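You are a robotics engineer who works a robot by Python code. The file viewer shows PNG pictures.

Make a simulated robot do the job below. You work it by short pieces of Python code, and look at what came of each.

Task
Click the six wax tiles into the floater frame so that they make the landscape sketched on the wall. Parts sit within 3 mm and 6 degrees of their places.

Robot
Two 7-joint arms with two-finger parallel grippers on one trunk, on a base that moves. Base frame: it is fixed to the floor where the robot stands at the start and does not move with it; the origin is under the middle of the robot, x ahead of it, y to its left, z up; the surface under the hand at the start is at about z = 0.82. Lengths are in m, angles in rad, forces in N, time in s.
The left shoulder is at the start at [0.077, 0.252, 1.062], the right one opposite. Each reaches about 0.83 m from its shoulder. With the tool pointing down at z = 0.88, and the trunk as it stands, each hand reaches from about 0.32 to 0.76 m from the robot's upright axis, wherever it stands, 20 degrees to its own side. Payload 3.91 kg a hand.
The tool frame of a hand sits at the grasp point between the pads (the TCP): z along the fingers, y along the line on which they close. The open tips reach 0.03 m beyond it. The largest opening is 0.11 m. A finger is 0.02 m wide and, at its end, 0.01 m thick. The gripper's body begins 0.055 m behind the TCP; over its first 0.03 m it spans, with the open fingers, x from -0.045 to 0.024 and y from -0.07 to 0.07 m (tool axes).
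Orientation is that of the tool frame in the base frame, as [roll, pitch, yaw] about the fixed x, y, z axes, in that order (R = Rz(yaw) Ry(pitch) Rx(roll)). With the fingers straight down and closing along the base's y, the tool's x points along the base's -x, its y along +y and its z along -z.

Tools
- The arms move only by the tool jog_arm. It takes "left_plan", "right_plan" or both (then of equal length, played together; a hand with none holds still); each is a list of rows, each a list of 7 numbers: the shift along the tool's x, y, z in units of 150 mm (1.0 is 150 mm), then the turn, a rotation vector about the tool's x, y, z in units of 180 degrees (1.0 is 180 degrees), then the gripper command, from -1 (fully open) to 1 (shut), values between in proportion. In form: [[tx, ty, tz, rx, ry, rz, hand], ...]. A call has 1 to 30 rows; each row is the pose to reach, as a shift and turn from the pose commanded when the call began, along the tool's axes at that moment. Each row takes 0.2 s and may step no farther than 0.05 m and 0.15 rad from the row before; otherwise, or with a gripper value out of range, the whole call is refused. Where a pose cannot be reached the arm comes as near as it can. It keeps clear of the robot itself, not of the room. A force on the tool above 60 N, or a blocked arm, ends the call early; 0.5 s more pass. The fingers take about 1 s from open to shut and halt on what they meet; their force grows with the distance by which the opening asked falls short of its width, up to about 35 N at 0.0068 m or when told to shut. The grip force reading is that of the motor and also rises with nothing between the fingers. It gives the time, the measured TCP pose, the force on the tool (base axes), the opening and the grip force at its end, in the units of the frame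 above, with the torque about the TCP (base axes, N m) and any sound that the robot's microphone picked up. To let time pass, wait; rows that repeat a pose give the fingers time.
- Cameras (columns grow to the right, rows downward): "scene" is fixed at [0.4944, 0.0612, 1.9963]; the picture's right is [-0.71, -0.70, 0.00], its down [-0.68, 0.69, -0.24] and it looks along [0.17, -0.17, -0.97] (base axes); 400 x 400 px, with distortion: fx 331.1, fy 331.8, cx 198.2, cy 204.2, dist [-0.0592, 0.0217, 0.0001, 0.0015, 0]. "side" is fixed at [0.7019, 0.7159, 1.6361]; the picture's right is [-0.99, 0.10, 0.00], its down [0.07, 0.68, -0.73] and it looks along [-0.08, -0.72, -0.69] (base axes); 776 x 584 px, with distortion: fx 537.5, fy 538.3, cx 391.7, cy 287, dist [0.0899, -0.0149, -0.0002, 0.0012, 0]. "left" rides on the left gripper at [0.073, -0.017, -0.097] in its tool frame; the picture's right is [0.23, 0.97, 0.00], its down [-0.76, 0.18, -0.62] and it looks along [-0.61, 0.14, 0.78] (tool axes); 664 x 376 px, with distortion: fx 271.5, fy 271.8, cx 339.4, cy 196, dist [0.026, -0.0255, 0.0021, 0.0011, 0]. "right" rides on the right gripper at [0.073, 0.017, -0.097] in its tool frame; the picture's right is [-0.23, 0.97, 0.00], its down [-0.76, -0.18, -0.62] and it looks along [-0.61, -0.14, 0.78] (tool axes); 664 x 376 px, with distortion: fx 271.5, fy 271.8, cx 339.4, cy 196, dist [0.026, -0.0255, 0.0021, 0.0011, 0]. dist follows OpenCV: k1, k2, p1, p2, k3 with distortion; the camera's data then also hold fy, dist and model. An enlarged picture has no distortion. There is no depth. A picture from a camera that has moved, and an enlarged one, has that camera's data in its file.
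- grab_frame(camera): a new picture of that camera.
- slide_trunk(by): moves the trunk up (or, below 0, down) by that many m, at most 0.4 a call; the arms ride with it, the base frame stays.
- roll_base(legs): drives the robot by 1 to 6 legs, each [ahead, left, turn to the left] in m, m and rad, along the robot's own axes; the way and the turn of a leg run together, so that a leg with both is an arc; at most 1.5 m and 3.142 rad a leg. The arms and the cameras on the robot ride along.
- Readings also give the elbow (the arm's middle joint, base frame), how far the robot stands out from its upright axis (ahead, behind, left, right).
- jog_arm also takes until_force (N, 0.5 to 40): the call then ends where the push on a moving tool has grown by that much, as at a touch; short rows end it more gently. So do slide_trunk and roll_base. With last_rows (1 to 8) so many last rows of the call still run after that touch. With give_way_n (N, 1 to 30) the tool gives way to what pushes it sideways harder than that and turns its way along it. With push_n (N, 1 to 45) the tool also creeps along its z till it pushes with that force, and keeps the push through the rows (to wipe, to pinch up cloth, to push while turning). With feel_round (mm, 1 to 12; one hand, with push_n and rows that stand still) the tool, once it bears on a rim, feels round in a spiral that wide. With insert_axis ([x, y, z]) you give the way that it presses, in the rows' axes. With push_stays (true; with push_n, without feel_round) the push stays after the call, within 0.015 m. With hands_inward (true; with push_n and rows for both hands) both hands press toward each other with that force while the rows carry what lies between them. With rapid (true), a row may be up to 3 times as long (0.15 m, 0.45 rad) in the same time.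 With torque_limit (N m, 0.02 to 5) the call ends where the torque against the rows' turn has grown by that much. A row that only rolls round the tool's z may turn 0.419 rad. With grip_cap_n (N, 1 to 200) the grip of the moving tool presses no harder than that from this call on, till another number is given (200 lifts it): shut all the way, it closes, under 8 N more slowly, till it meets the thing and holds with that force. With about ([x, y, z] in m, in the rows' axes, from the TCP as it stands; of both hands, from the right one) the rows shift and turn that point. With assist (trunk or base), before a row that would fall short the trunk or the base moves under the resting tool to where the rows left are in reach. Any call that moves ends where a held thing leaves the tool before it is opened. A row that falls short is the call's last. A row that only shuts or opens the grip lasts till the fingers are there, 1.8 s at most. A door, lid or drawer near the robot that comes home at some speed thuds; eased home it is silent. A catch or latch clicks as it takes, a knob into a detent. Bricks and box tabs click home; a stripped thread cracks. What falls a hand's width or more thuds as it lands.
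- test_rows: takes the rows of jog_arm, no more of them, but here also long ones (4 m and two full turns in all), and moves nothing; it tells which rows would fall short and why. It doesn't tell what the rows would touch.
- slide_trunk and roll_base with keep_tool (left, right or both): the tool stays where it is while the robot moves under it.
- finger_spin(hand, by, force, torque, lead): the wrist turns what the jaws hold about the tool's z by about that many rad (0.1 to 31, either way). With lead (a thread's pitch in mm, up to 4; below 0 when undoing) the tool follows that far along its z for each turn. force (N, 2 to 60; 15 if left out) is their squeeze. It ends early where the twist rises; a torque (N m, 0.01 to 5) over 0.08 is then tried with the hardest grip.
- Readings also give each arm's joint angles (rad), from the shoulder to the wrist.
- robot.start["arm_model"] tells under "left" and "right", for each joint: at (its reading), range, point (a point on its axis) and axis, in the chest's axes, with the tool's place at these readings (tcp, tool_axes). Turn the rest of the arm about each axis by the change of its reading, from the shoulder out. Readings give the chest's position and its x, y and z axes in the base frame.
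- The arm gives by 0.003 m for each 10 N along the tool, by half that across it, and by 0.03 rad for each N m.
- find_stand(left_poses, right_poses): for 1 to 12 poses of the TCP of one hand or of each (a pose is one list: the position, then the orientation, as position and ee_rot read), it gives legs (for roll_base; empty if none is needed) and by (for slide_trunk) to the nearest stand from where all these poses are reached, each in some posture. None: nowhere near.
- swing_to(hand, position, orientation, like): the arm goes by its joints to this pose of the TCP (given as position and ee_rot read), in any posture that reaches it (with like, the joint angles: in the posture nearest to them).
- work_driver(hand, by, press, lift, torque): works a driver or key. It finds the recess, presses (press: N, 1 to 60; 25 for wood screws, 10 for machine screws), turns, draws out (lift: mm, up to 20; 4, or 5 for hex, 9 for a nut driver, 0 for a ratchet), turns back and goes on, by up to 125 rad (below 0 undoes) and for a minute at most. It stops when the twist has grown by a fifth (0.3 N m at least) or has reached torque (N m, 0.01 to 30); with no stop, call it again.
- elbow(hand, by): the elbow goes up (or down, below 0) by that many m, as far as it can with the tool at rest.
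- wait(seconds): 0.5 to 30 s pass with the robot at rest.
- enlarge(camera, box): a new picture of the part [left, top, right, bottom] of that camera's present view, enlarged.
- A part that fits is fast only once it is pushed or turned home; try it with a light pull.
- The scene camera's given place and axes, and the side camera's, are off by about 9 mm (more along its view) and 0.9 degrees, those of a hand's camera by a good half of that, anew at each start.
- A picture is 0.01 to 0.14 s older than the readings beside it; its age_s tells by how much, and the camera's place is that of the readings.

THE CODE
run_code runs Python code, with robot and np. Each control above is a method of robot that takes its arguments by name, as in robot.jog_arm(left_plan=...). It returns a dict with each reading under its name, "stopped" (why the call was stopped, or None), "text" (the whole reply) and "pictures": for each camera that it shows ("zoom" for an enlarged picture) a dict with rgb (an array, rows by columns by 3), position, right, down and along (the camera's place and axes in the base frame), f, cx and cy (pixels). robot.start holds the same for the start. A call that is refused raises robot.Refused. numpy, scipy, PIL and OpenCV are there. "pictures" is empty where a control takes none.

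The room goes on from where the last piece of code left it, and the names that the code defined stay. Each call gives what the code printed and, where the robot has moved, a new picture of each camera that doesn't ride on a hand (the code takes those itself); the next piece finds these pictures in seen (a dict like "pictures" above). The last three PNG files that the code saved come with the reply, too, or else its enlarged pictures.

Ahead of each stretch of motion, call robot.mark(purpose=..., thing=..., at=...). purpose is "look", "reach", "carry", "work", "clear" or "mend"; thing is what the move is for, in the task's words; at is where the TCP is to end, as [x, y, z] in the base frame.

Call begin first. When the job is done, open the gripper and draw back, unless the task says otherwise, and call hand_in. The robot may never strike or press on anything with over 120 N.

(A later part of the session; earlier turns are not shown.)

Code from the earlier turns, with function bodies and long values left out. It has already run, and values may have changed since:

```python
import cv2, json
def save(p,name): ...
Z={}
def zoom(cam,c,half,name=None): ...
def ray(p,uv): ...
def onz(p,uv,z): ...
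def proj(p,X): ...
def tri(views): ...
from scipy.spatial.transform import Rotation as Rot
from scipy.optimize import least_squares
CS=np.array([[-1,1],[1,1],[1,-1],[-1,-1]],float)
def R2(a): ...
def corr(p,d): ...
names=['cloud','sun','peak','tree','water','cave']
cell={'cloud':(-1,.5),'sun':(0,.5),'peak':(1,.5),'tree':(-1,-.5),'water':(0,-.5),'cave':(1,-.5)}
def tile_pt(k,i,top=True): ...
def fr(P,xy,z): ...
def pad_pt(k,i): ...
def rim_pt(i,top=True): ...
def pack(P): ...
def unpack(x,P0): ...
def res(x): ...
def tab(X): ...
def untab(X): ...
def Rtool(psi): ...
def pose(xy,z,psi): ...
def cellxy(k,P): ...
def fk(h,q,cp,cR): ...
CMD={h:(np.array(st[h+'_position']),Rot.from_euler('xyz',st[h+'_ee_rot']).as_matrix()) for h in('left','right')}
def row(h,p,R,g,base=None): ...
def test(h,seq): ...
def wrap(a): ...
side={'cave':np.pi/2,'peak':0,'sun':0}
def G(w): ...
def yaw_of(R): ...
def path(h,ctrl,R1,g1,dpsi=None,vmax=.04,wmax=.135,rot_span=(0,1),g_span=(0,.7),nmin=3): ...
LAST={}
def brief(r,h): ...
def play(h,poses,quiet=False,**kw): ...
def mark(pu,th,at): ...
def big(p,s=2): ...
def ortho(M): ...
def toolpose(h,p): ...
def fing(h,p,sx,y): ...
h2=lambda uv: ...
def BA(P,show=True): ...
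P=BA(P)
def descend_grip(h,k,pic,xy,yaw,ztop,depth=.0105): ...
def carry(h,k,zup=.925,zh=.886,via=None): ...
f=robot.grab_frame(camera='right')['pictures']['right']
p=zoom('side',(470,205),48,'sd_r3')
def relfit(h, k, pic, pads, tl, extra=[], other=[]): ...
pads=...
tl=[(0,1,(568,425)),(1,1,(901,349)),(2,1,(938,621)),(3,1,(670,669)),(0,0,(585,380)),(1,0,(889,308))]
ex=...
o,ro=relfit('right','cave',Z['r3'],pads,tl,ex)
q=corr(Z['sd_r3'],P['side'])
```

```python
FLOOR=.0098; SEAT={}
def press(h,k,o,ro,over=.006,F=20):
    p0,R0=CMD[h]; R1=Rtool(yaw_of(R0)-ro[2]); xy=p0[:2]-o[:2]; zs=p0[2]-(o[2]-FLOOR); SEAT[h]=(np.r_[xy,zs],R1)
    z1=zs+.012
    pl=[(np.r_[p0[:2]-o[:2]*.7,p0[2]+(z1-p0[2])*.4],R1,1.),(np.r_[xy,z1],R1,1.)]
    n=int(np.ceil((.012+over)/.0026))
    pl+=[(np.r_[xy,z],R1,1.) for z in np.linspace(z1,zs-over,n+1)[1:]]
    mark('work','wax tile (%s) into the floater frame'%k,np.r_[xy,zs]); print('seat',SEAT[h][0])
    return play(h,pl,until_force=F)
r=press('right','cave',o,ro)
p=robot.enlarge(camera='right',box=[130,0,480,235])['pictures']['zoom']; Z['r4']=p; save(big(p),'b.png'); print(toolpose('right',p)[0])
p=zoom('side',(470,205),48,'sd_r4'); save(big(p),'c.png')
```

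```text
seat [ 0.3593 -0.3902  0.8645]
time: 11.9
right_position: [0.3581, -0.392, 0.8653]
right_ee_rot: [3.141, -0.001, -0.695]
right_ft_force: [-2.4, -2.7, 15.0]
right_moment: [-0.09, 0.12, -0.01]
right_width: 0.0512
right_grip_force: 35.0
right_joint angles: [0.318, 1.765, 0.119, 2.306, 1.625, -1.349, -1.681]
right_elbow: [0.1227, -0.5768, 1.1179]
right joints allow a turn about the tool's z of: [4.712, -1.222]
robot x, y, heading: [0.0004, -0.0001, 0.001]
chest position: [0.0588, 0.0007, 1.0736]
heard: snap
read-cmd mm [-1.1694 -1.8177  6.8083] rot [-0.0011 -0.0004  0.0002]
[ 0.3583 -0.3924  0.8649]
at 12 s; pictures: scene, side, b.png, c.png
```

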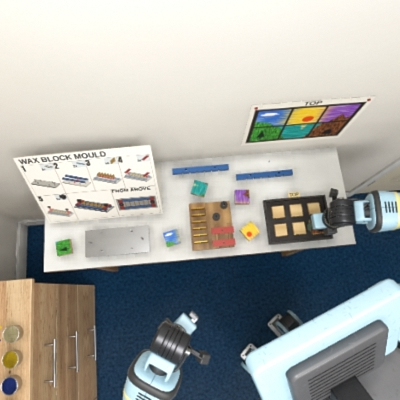

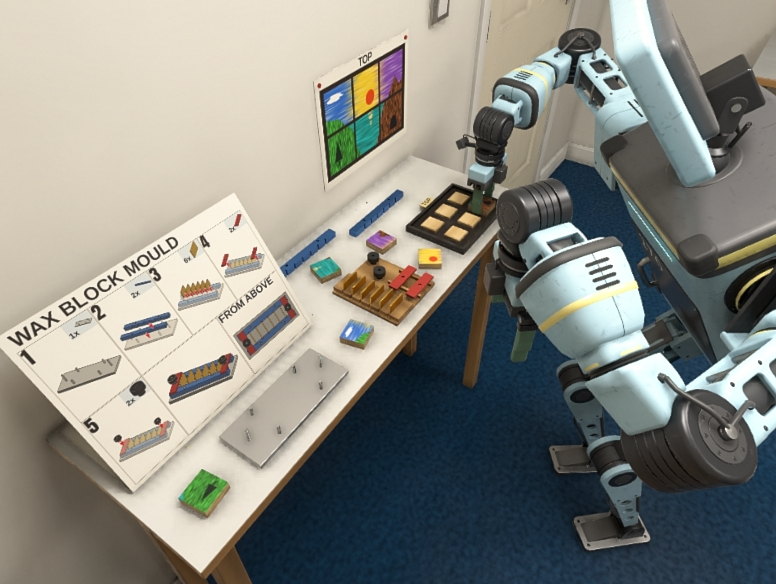

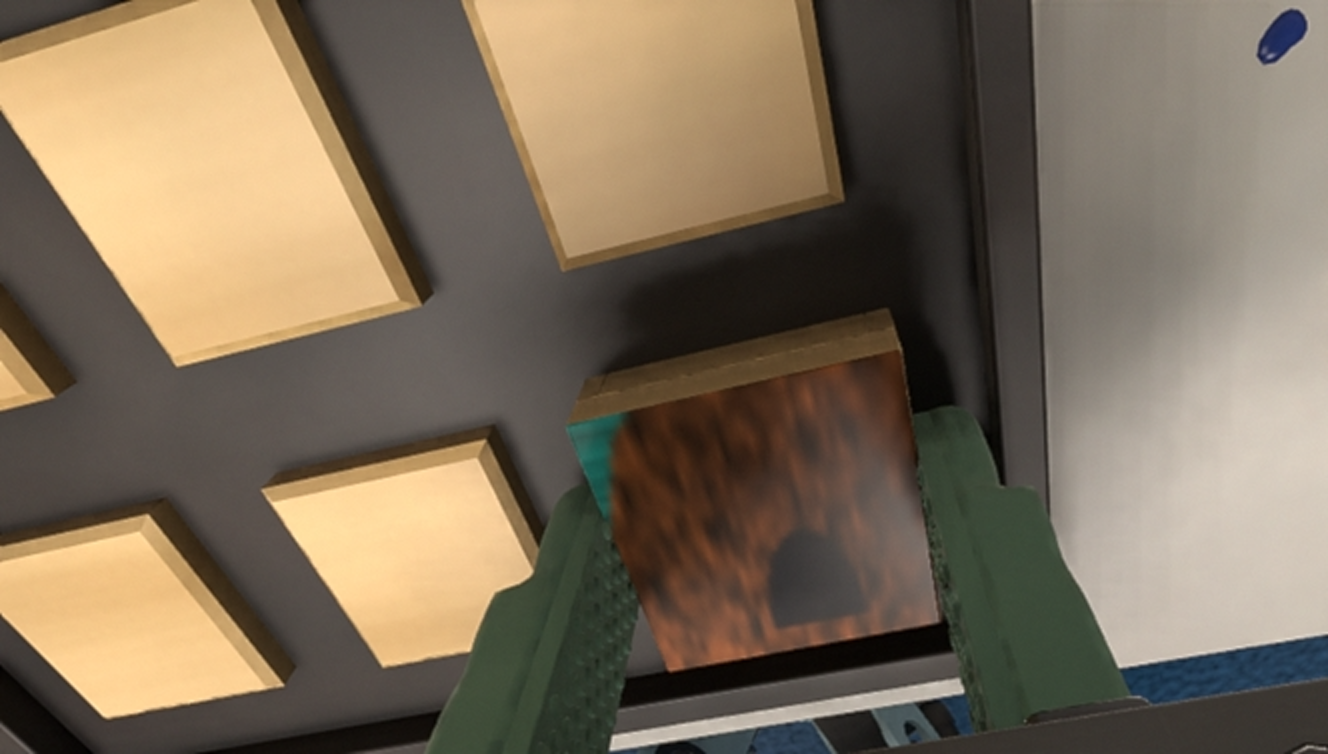

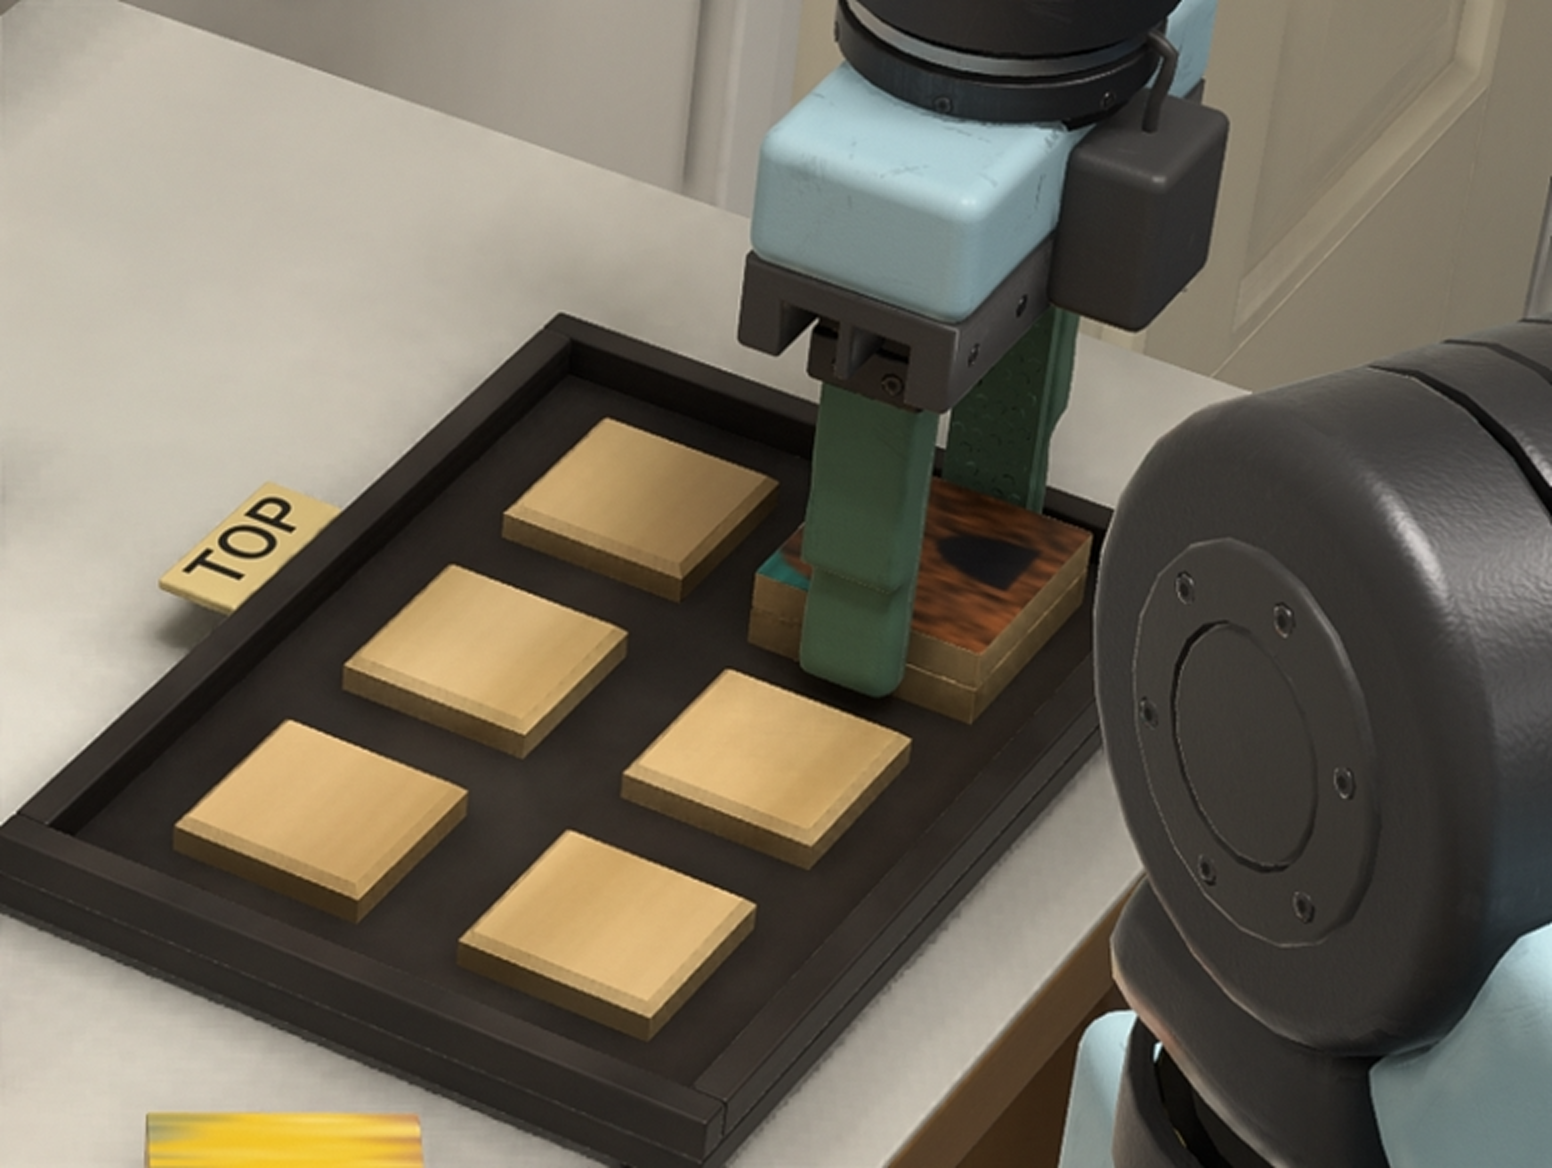

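```python
def tug(h,k,up=.0012):
    r=LAST['r']; F=np.array(r[h+'_ft_force']); p0,R=CMD[h]
    ps=SEAT[h][0].copy(); ps[:2]=p0[:2]+F[:2]*.00015; pu=ps+[0,0,up]
    mark('work','wax tile (%s), light pull'%k,pu)
    return play(h,[((p0+2*pu)/3,R,1.),(pu,R,1.)])
r=tug('right','cave')
p=zoom('side',(470,205),48,'sd_r5'); save(big(p),'c.png')
```

```text
time: 12.6
right_position: [0.3583, -0.3919, 0.8653]
right_ee_rot: [3.141, 0.001, -0.697]
right_ft_force: [-2.3, -1.3, 0.1]
right_moment: [-0.11, -0.03, 0.0]
right_width: 0.0512
right_grip_force: 35.5
right_joint angles: [0.319, 1.766, 0.119, 2.309, 1.627, -1.351, -1.677]
right_elbow: [0.121, -0.5777, 1.1223]
right joints allow a turn about the tool's z of: [4.712, -1.222]
robot x, y, heading: [0.0004, -0.0001, 0.001]
chest position: [0.0599, 0.0006, 1.0739]
read-cmd mm [-0.6094 -1.3127 -0.3917] rot [ 0.0002  0.0011 -0.0018]
at 13 s; pictures: scene, side, c.png
```

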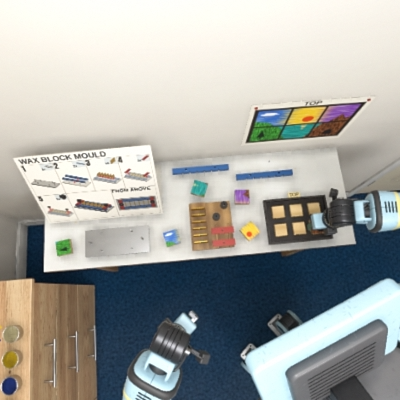

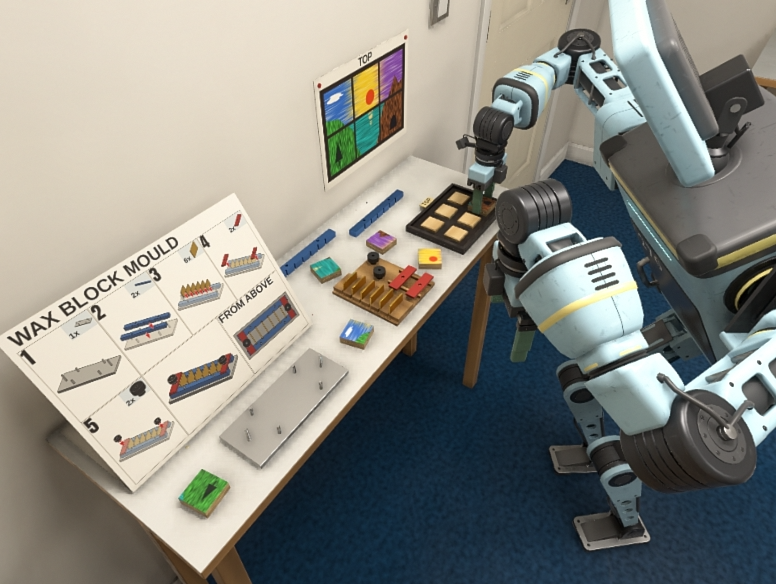

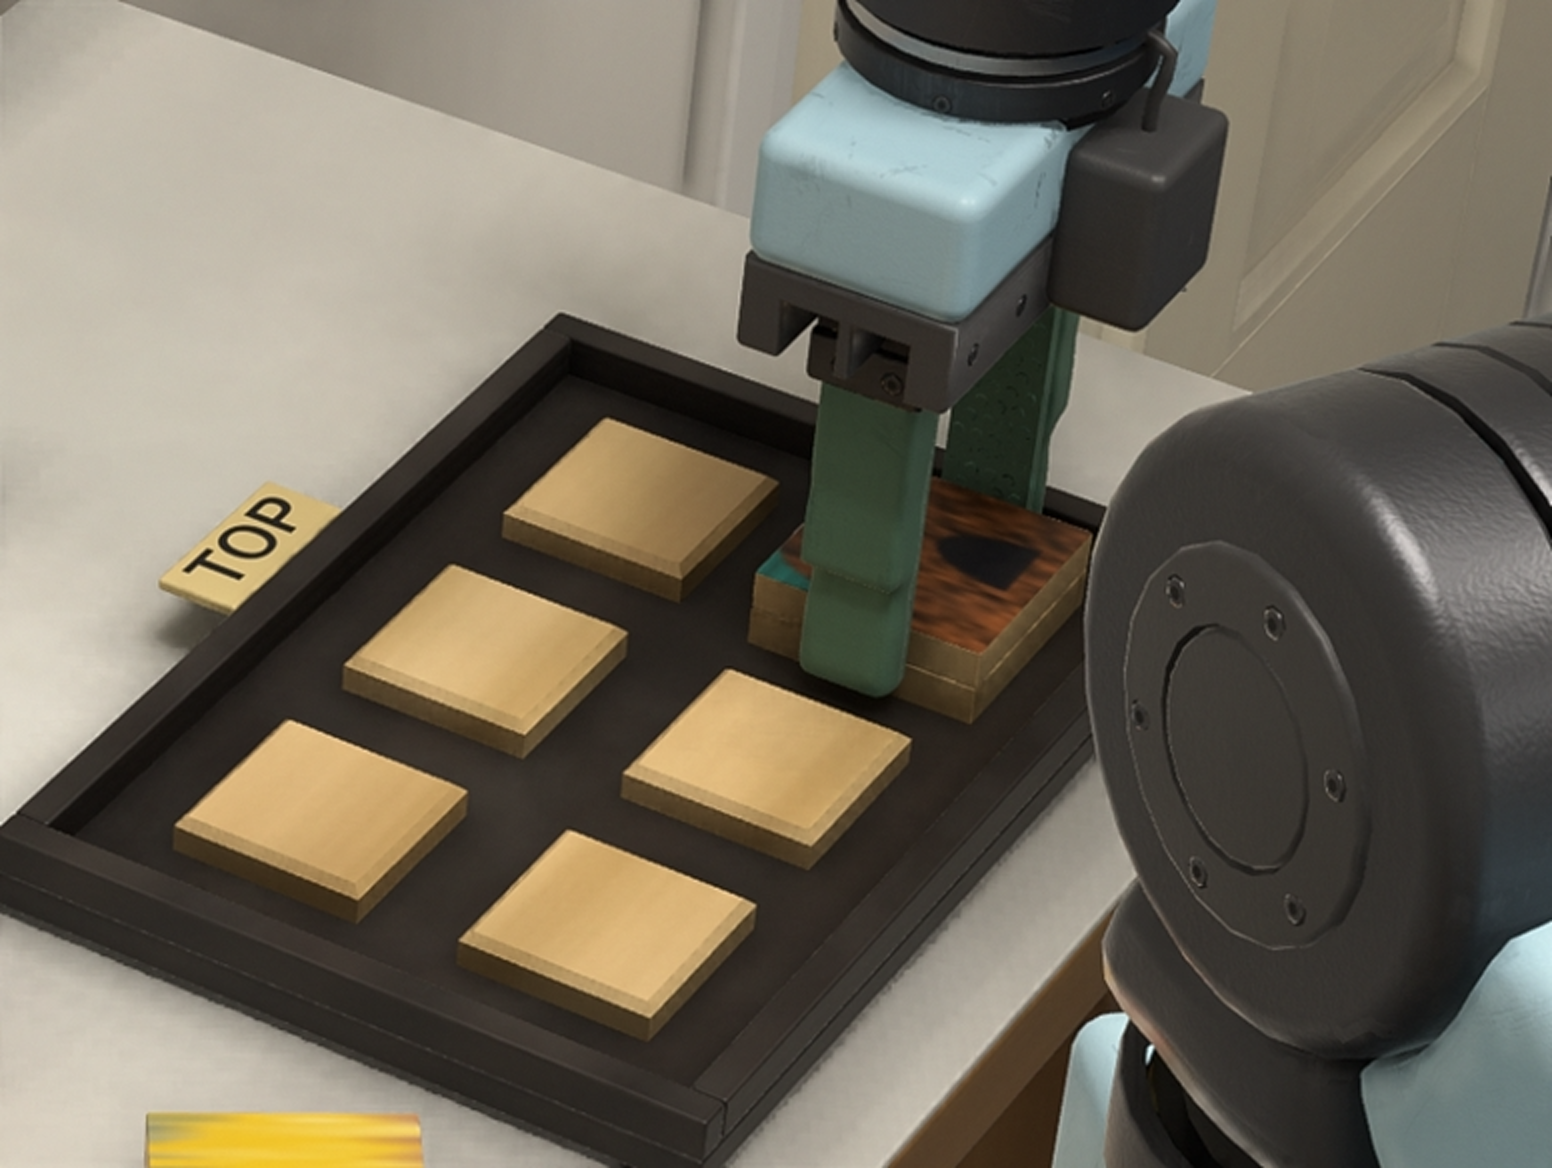

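```python
p0,R=CMD['right']; pu=p0+[-.0004,-.0002,.0016]
mark('work','wax tile (cave), light pull',pu)
r=play('right',[(pu,R,1.)])
p=zoom('side',(470,205),48,'sd_r6')
def shift(pa,pb,box):
    x0,y0,x1,y1=box; A=cv2.cvtColor(pa['rgb'],cv2.COLOR_RGB2GRAY).astype(np.float32)[y0:y1,x0:x1];B=cv2.cvtColor(pb['rgb'],cv2.COLOR_RGB2GRAY).astype(np.float32)[y0:y1,x0:x1]
    return cv2.findTransformECC(A,B,np.eye(2,3,dtype=np.float32),cv2.MOTION_TRANSLATION)[1][:,2]
print('tile',shift(Z['sd_r4'],p,(460,260,530,365)),'pads',shift(Z['sd_r3'],p,(160,270,330,390)))
```

```text
time: 13.2
right_position: [0.3582, -0.3924, 0.8672]
right_ee_rot: [3.138, 0.008, -0.698]
right_ft_force: [0.9, 0.9, -2.9]
right_moment: [-0.03, 0.13, 0.02]
right_width: 0.0512
right_grip_force: 34.8
right_joint angles: [0.33, 1.763, 0.113, 2.306, 1.635, -1.361, -1.684]
right_elbow: [0.1194, -0.5787, 1.1218]
right joints allow a turn about the tool's z of: [4.712, -1.222]
robot x, y, heading: [0.0004, -0.0001, 0.001]
chest position: [0.0602, 0.0006, 1.0739]
read-cmd mm [-0.3094 -1.6127 -0.0917] rot [ 0.0024  0.0084 -0.0028]
tile [-0.2293 -2.0049] pads [-0.4851 -0.7875]
at 13 s; pictures: scene, side, 073_zoom.png
```

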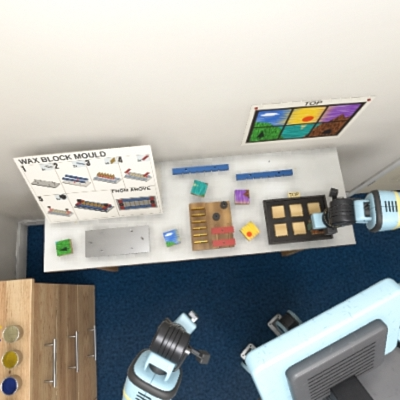

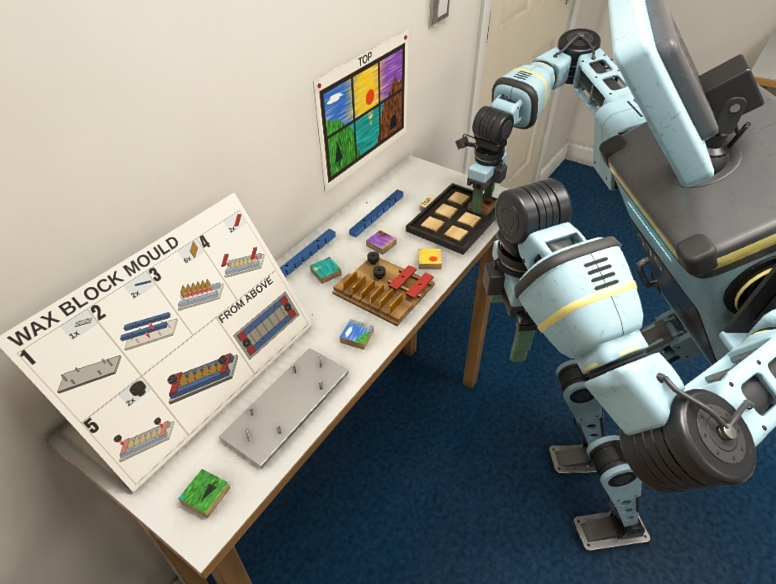

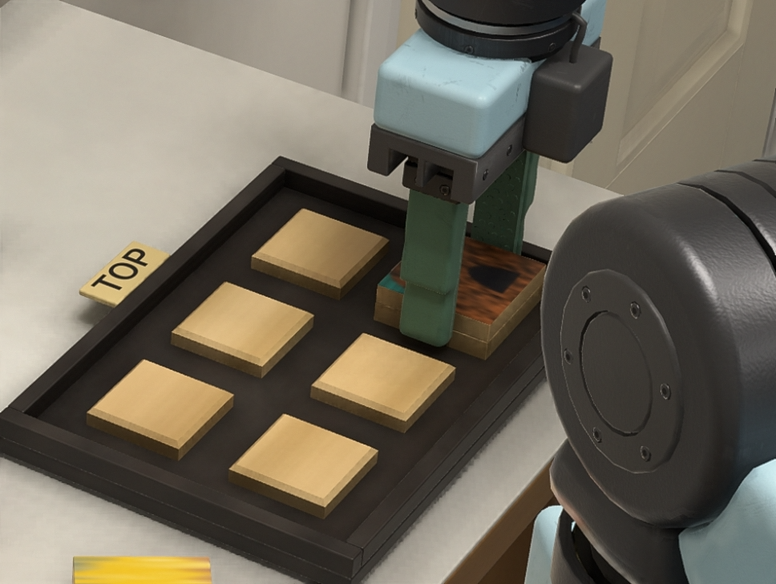

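```python
def release(h,k,down=.0015):
    p0,R=CMD[h]; p1=p0-[0,0,down]; g=G(.056)
    mark('clear','wax tile (%s)'%k,p1+[0,0,.022])
    return play(h,[(p1,R,1.),(p1,R,g),(p1+[0,0,.008],R,g),(p1+[0,0,.022],R,g)],quiet=True)
def approach(h,k,zup=.93,via=None,dpsi=None,bias=(0,0)):
    tgt=np.r_[P[k][:2]+bias,.9]; p0=CMD[h][0]
    pl=path(h,[np.r_[p0[:2]*.9+tgt[:2]*.1,zup]]+(via or [])+[np.r_[tgt[:2],zup],tgt],Rtool(P[k][2]+side[k]),G(.072),dpsi=dpsi,g_span=(.1,.7))
    print(len(pl),'rows'); mark('reach','wax tile (%s)'%k,np.r_[P[k][:2],.856])
    r=play(h,pl); return look_tile(h,k)
def edge_pts(p,A,B,rng,n=24,lo=.1,hi=.9):
    im=cv2.GaussianBlur(cv2.cvtColor(p['rgb'],cv2.COLOR_RGB2LAB).astype(np.float32),(0,0),.8)
    a,b=proj(p,[A,B]); d=(b-a)/np.linalg.norm(b-a); nn=np.array([-d[1],d[0]]); out=[]
    s=np.arange(-rng,rng+.01,.25)
    for u in np.linspace(lo,hi,n):
        c=a+(b-a)*u; g=c+s[None,:,None]*nn+np.arange(-2,3)[:,None,None]*d
        if g.min()<1 or g[...,0].max()>im.shape[1]-2 or g[...,1].max()>im.shape[0]-2: continue
        v=cv2.remap(im,g[...,0].astype(np.float32),g[...,1].astype(np.float32),cv2.INTER_LINEAR).mean(0)
        gr=np.linalg.norm((v[4:]-v[:-4])*[1,2,2],axis=1); j=np.argmax(gr); out.append(c+s[j+2]*nn)
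    return np.array(out)
def look_tile(h,k):
    p=robot.enlarge(camera=h,box=[245,60,435,195])['pictures']['zoom']; Z['pre_'+k]=p
    im=big(p).copy(); q=corr(p,P[h])
    for i in range(4):
        uv=proj(q,tile_pt(k,i)(P))[0]*2+.5; print(i,uv); cv2.circle(im,tuple(int(round(v)) for v in uv),3,(255,0,0),1)
    save(im,'a.png'); return p
r=release('right','cave'); print(r['right_width'],r['right_ft_force'],r.get('heard'))
p=approach('right','peak',bias=(.001,.001))
```

```text
read-cmd mm [-1.6094  0.3873  0.7083] rot [ 0.0008 -0.0046 -0.0008]
0.0561 [-0.5, -0.6, 0.1] None
11 rows
time: 17.1
right_position: [0.6286, -0.2833, 0.9005]
right_ee_rot: [3.141, 0.0, -0.789]
right_ft_force: [0.1, 0.5, 0.9]
right_moment: [-0.03, -0.01, -0.05]
right_width: 0.072
right_grip_force: 0.0
right_joint angles: [-0.66, 2.546, 1.038, 1.26, 1.95, -1.36, -1.805]
right_elbow: [0.3513, -0.4179, 1.1469]
right joints allow a turn about the tool's z of: [4.712, -1.222]
robot x, y, heading: [0.0004, -0.0001, 0.001]
chest position: [0.0599, 0.0002, 1.0711]
read-cmd mm [1.4115 0.1745 0.5   ] rot [-0.0004  0.0004  0.0022]
0 [520.2659 603.5109]
1 [387.9298 222.2098]
2 [848.2545 111.2308]
3 [910.4615 525.2019]
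at 17 s; pictures: scene, side, a.png
```

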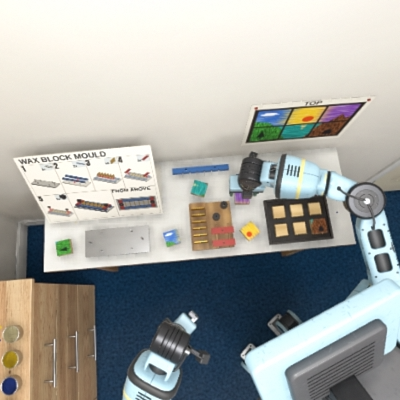

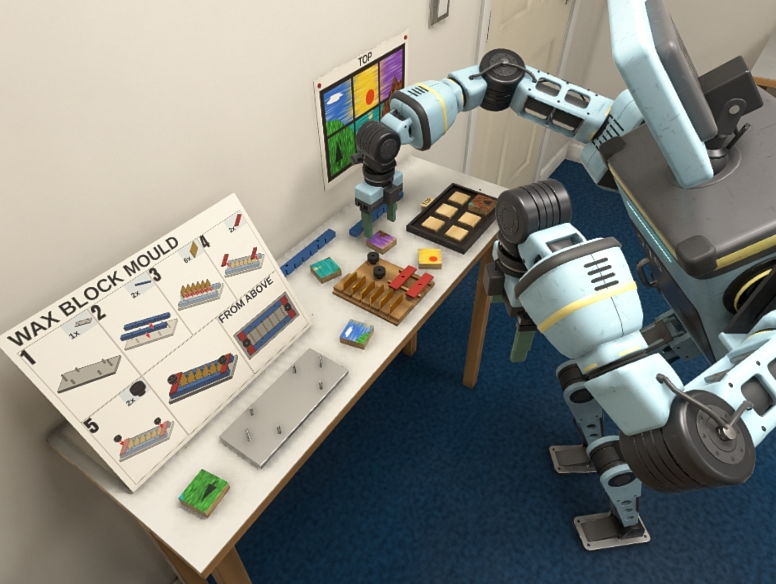

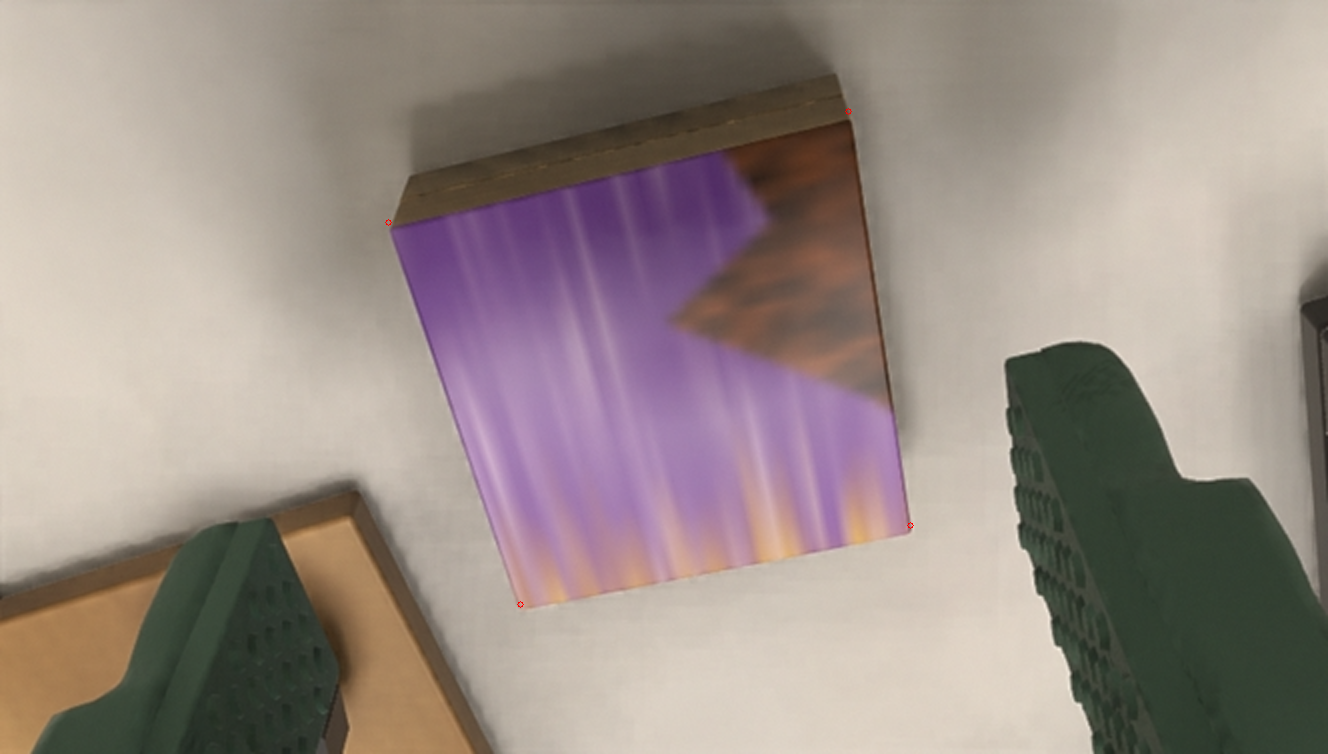

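```python
def fit_tile(h,k,picks):
    pic=Z['pre_'+k]; q=corr(pic,P[h])
    def res(x): return np.concatenate([proj(q,np.r_[x[:2]+R2(x[2])@CS[i]*P['w'][0]/2,x[3]-(0 if top else P['h'][0])])[0]-h2(uv) for i,top,uv in picks])
    s=least_squares(res,np.r_[P[k],P['zt']+P['h']],x_scale=.01); print('tile',s.x,'was',P[k],'rms',np.sqrt(np.mean(s.fun**2)))
    return s.x
x=fit_tile('right','peak',[(0,1,(521,609)),(1,1,(390,229)),(2,1,(852,120)),(3,1,(911,533)),(1,0,(410,177)),(2,0,(836,73))])
c=R2(-x[2])@(onz(corr(Z['pre_peak'],P['right']),h2((356,490)),x[3]-P['h'][0])[0][:2]-x[:2]); print('tray corner in tile axes',c)
assert abs(c[0])>.013 or abs(c[1])>.046
def look_hover(h,k,box=[130,0,560,240],sidec=(455,215)):
    p=robot.enlarge(camera=h,box=box)['pictures']['zoom']; Z['hov_'+k]=p; save(big(p),'b.png')
    q=corr(p,P[h])
    for n in names:
        uv=proj(q,[pad_pt(n,i)(P) for i in range(4)])*2+.5
        print(n,[(i,tuple(int(v) for v in u)) for i,u in enumerate(uv) if 0<u[0]<1328 and 0<u[1]<754])
    p=zoom('side',sidec,52,'sdh_'+k); save(big(p),'c.png')
r=descend_grip('right','peak',Z['pre_peak'],x[:2],x[2],x[3])
assert .049<r['right_width']<.053 and not r['stopped']
r=carry('right','peak'); look_hover('right','peak',box=[240,0,600,240])
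```

```text
tile [ 0.6257 -0.2841 -0.7949  0.837 ] was [ 0.6262 -0.2845 -0.7912] rms 0.3230557219719514
tray corner in tile axes [-0.0126  0.0467]
shift [-0.0027  0.0001 -0.0451] turn -0.004842341202670575
time: 19.3
right_position: [0.6243, -0.284, 0.8564]
right_ee_rot: [3.14, -0.002, -0.798]
right_ft_force: [-0.4, 0.3, 0.0]
right_moment: [0.01, 0.03, 0.01]
right_width: 0.0508
right_grip_force: 34.6
right_joint angles: [-0.723, 2.541, 1.012, 1.283, 1.918, -1.274, -1.778]
right_elbow: [0.3603, -0.4197, 1.1262]
right joints allow a turn about the tool's z of: [4.712, -1.222]
robot x, y, heading: [0.0004, -0.0001, 0.001]
chest position: [0.0598, 0.0002, 1.0711]
read-cmd mm [-0.1929 -0.6643  1.4815] rot [-0.0025 -0.0003 -0.0019]
15 rows
time: 22.7
right_position: [0.4078, -0.4373, 0.8871]
right_ee_rot: [3.142, -0.001, -2.273]
right_ft_force: [-0.3, 0.3, 0.0]
right_moment: [0.05, -0.01, 0.01]
right_width: 0.0508
right_grip_force: 35.7
right_joint angles: [-0.129, 1.703, 0.677, 2.07, 1.651, -1.504, -0.286]
right_elbow: [0.1348, -0.5804, 1.0928]
right joints allow a turn about the tool's z of: [3.142, -2.618]
robot x, y, heading: [0.0004, -0.0001, 0.001]
chest position: [0.0598, 0.0001, 1.0711]
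read-cmd mm [-1.9755 -2.0744  1.1   ] rot [-0.001   0.0003 -0.0002]
cloud []
sun [(0, (400, 745)), (1, (358, 626)), (2, (536, 594)), (3, (558, 720))]
peak [(0, (331, 550)), (1, (267, 370)), (2, (488, 318)), (3, (522, 512))]
tree [(2, (812, 739))]
water [(0, (646, 706)), (1, (636, 576)), (2, (832, 541)), (3, (818, 679))]
cave [(0, (629, 491)), (1, (613, 290)), (2, (863, 232)), (3, (841, 450))]
at 23 s; pictures: scene, side, b.png, c.png
```

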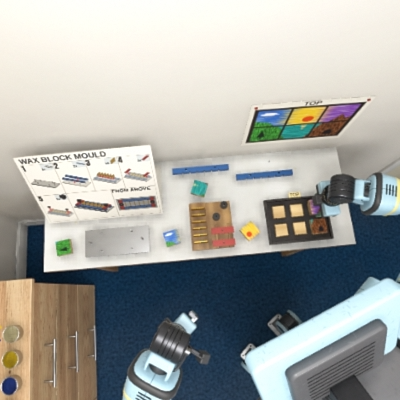

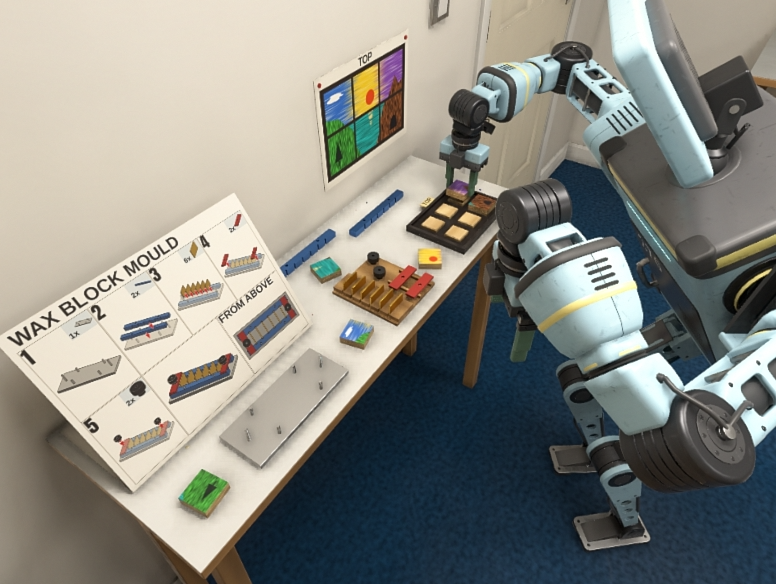

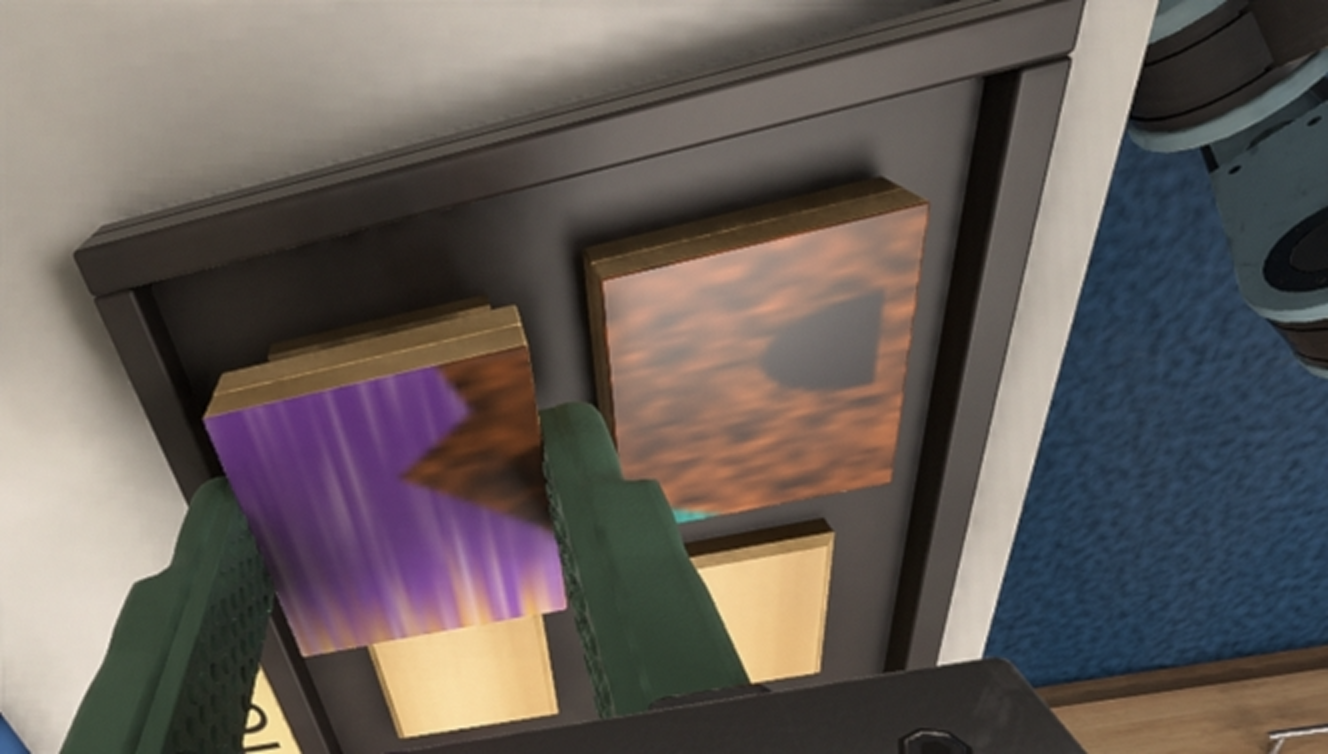

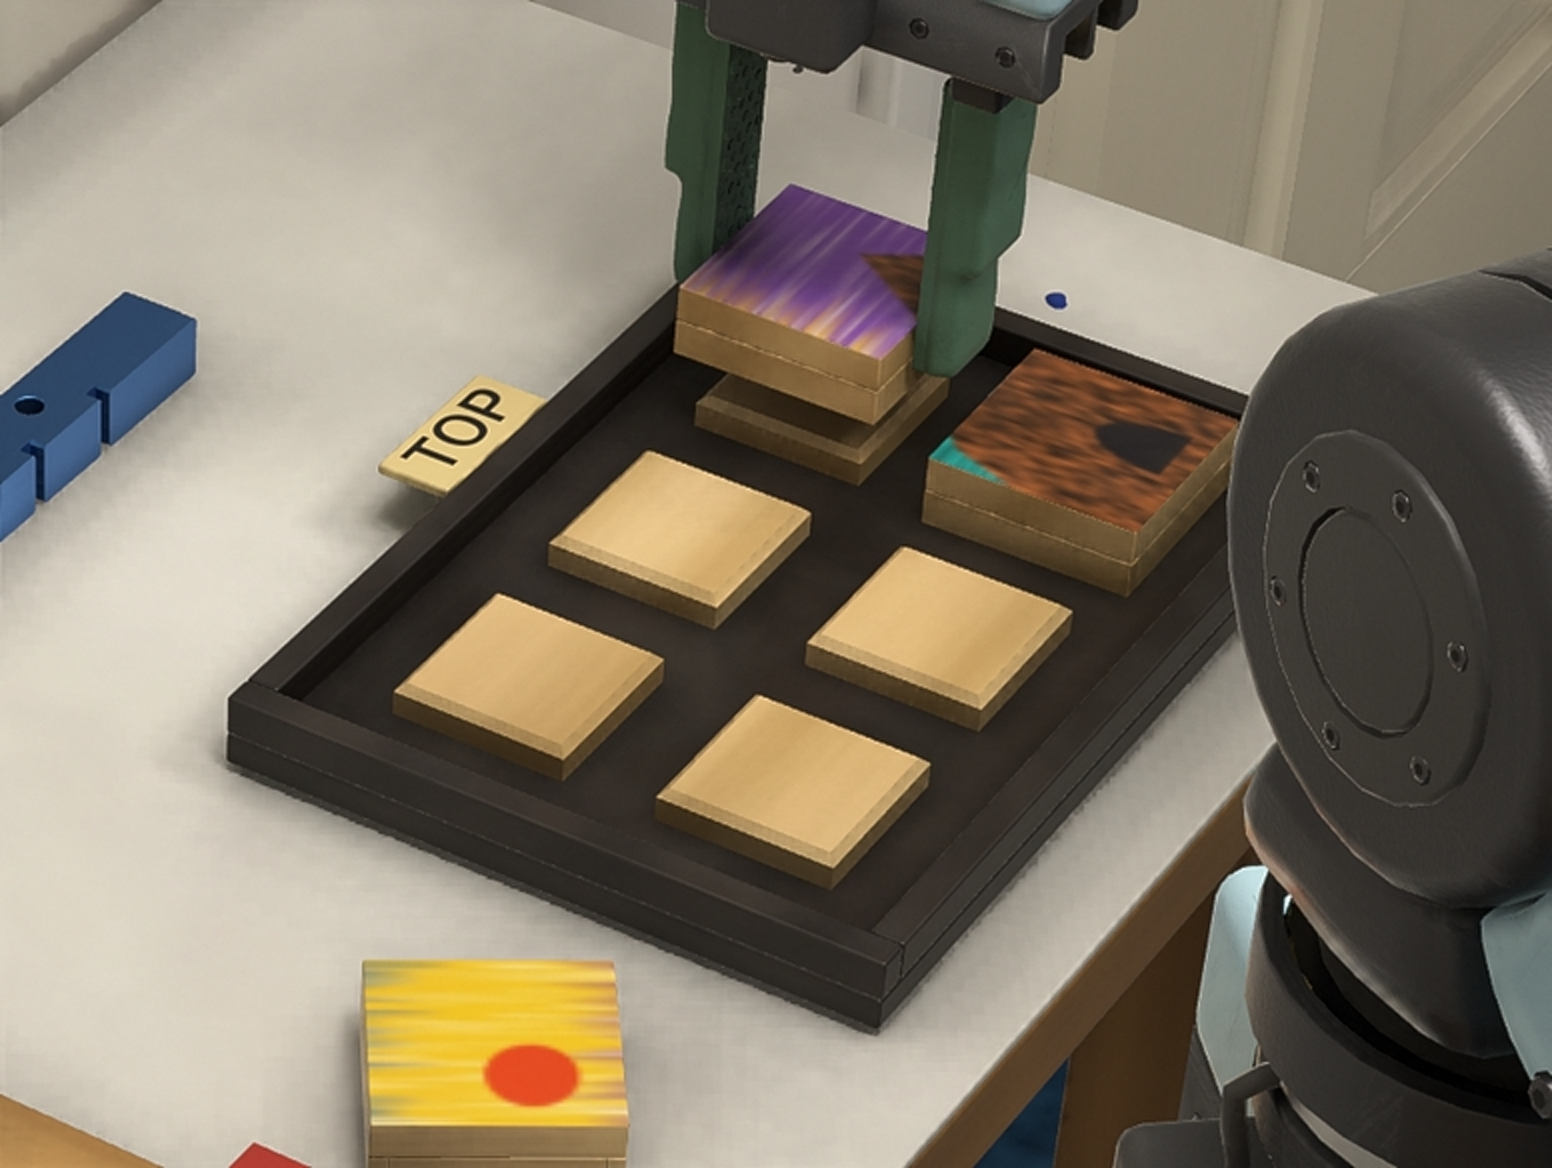

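```python
def seated(n,i,top=1): return fr(P,np.array(cell[n])*P['pitch'][0]+CS[i]*P['w'][0]/2,FLOOR+P['h'][0]*top)
def padfoot(n,i): return fr(P,np.array(cell[n])*P['pitch'][0]+CS[i]*P['a'][0]/2,FLOOR)
pads=[('water',2,(834,532)),('sun',3,(558,714)),('sun',0,(400,738))]
oth=[(rim_pt(1)(P),(75,255)),(rim_pt(1,0)(P),(102,226)),(seated('cave',1),(603,280)),(seated('cave',2),(928,204)),(seated('cave',3),(891,482)),(seated('cave',1,0),(584,248)),(seated('cave',2,0),(883,178)),(padfoot('peak',1),(272,349)),(padfoot('peak',2),(485,297))]
tl=[(1,1,(205,418)),(2,1,(528,346)),(3,1,(565,609)),(0,1,(304,656)),(1,0,(221,374)),(2,0,(516,305))]
ex=[('side',Z['sdh_peak'],i,t_,uv) for i,t_,uv in [(0,1,(680,287)),(1,1,(792,184)),(3,1,(881,359)),(0,0,(675,353)),(3,0,(876,425))]]
o,ro=relfit('right','peak',Z['hov_peak'],pads,tl,other=oth); o2,ro2=relfit('right','peak',Z['hov_peak'],pads,tl,ex,oth)
q=corr(Z['sdh_peak'],P['side'])
for X,uv in [(pad_pt('cloud',0)(P),(394,692)),(pad_pt('cloud',3)(P),(563,759)),(pad_pt('tree',3)(P),(832,868)),(pad_pt('tree',2)(P),(930,767)),(pad_pt('peak',3)(P),(861,461)),(seated('cave',0),(929,457)),(seated('cave',3),(1136,532))]: print(np.array(uv)-(proj(q,X)[0]*2+.5))
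```

```text
rms 0.71 max 1.98 cam shift [0.0019 0.0007 0.0005] [-0.0008  0.0026  0.0003] 
 tile bottom centre in cell frame mm [ 0.3935  0.3463 31.0947] rot [ 0.0037 -0.0023 -0.0014]
rms 0.77 max 1.88 cam shift [0.0013 0.0011 0.0005] [-0.0023 -0.0006 -0.0013] 
 tile bottom centre in cell frame mm [ 0.6663 -0.0569 31.5709] rot [-0.0016 -0.0037  0.0028]
[ 5.3587 -3.3015]
[ 4.7831 -4.972 ]
[ 4.8547 -4.876 ]
[ 4.758 -1.692]
[ 4.1851 -8.2611]
[ 3.9558 -5.6511]
[ 5.2533 -6.907 ]
at 23 s; pictures: none, as the robot has not moved
```

```python
p=zoom('side',(470,205),48); print('frame shift px',shift(Z['sd_r3'],p,(160,270,330,390)),shift(Z['sd_r3'],p,(70,350,390,530)))
r=press('right','peak',o,ro)
p=robot.enlarge(camera='right',box=[240,0,600,240])['pictures']['zoom']; save(big(p),'b.png')
p=zoom('side',(455,215),52,'sds_peak'); save(p,'c.png')
```

```text
frame shift px [ 2.3941 -2.056 ] [ 2.844  -2.1528]
seat [ 0.4098 -0.4347  0.8647]
time: 24.8
right_position: [0.4089, -0.4358, 0.8663]
right_ee_rot: [3.14, -0.002, -2.271]
right_ft_force: [-4.0, -2.6, 16.7]
right_moment: [0.04, 0.22, -0.05]
right_width: 0.0508
right_grip_force: 35.0
right_joint angles: [-0.168, 1.714, 0.646, 2.065, 1.625, -1.443, -0.288]
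right_elbow: [0.1385, -0.5789, 1.0958]
right joints allow a turn about the tool's z of: [3.142, -2.618]
robot x, y, heading: [0.0004, -0.0001, 0.001]
chest position: [0.0591, 0.0002, 1.073]
heard: snap
read-cmd mm [-0.8652 -1.0985  7.5947] rot [-0.0005  0.0025  0.0004]
at 25 s; pictures: scene, side, b.png, c.png
```

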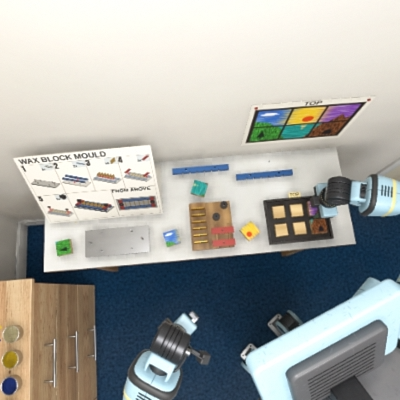

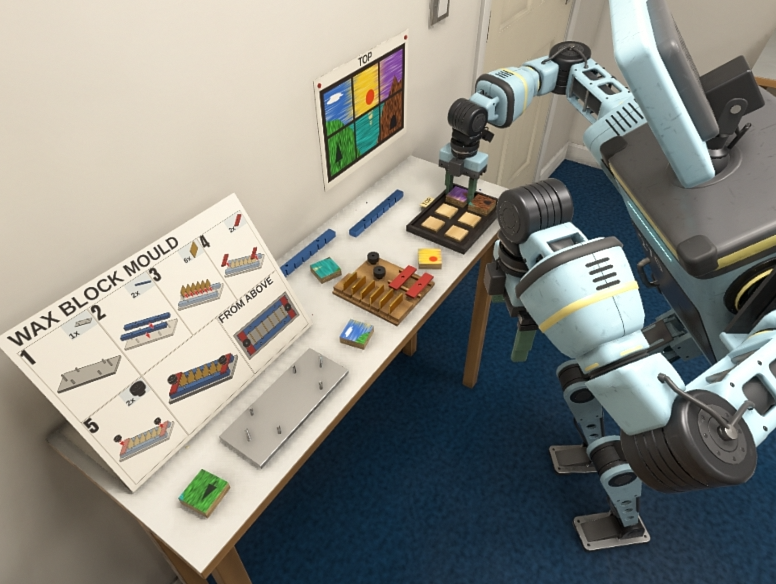

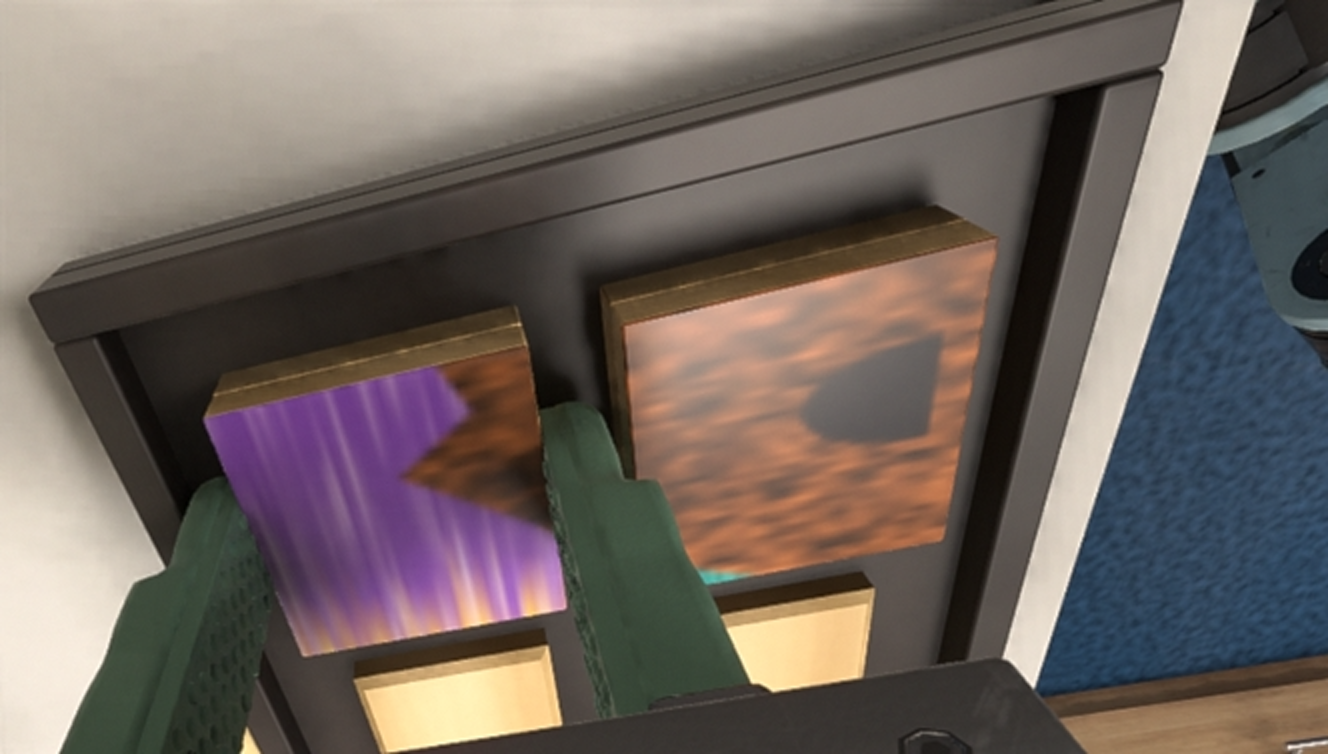

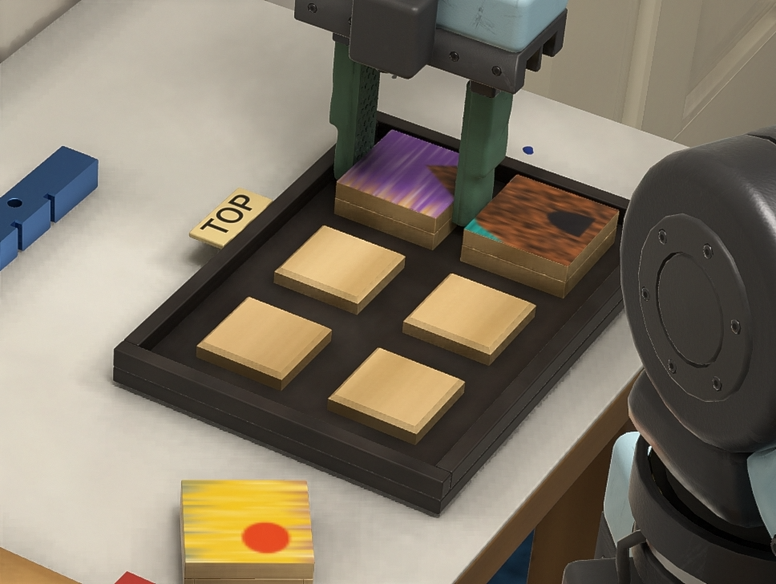

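```python
pz=robot.enlarge(camera='right',box=[240,0,600,240])['pictures']['zoom']
t,R=toolpose('right',pz); q=corr(pz,P['right'])
def intool(uv,z):
    d=R.T@ray(q,h2(uv))[0]; o_=R.T@(q['position']-t); return (o_+d*(z-o_[2])/d[2])*1e3
zt=.0192
for n,uv,z in [('tile TR',(205,418),zt),('tile BR',(528,346),zt),('tile BL',(565,609),zt),('tile TL',(304,656),zt),('cave TR',(624,324),zt),('cave BR',(997,238),zt),('rim outer',(30,299),zt+.009),('rim inner',(97,335),zt+.009),('rim inner2',(1105,85),zt+.009),('finger outer',(604,425),.026),('finger outer',(622,475),.012),('finger outer L',(195,492),.026),('finger outer L',(168,565),.012)]: print(n,intool(uv,z))
p=robot.enlarge(camera='right',box=[365,110,435,190])['pictures']['zoom']; p2=robot.enlarge(camera='right',box=[235,125,305,205])['pictures']['zoom']
save(np.hstack([p2['rgb'],p['rgb']]),'a.png')
```

```text
tile TR [ 25.8736 -25.5232  19.2   ]
tile BR [25.7346 25.7219 19.2   ]
tile BL [-25.4681  25.3496  19.2   ]
tile TL [-25.5845 -25.637   19.2   ]
cave TR [25.7852 39.8702 19.2   ]
cave BR [26.0393 90.5876 19.2   ]
rim outer [ 47.0086 -47.6778  28.2   ]
rim inner [ 39.4726 -40.1572  28.2   ]
rim inner2 [ 39.704  105.9392  28.2   ]
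finger outer [ 6.6964 36.5331 26.    ]
finger outer [ 5.0159 36.6817 12.    ]
finger outer L [ 10.266  -35.0898  26.    ]
finger outer L [  5.141  -39.0667  12.    ]
at 25 s; pictures: a.png
```

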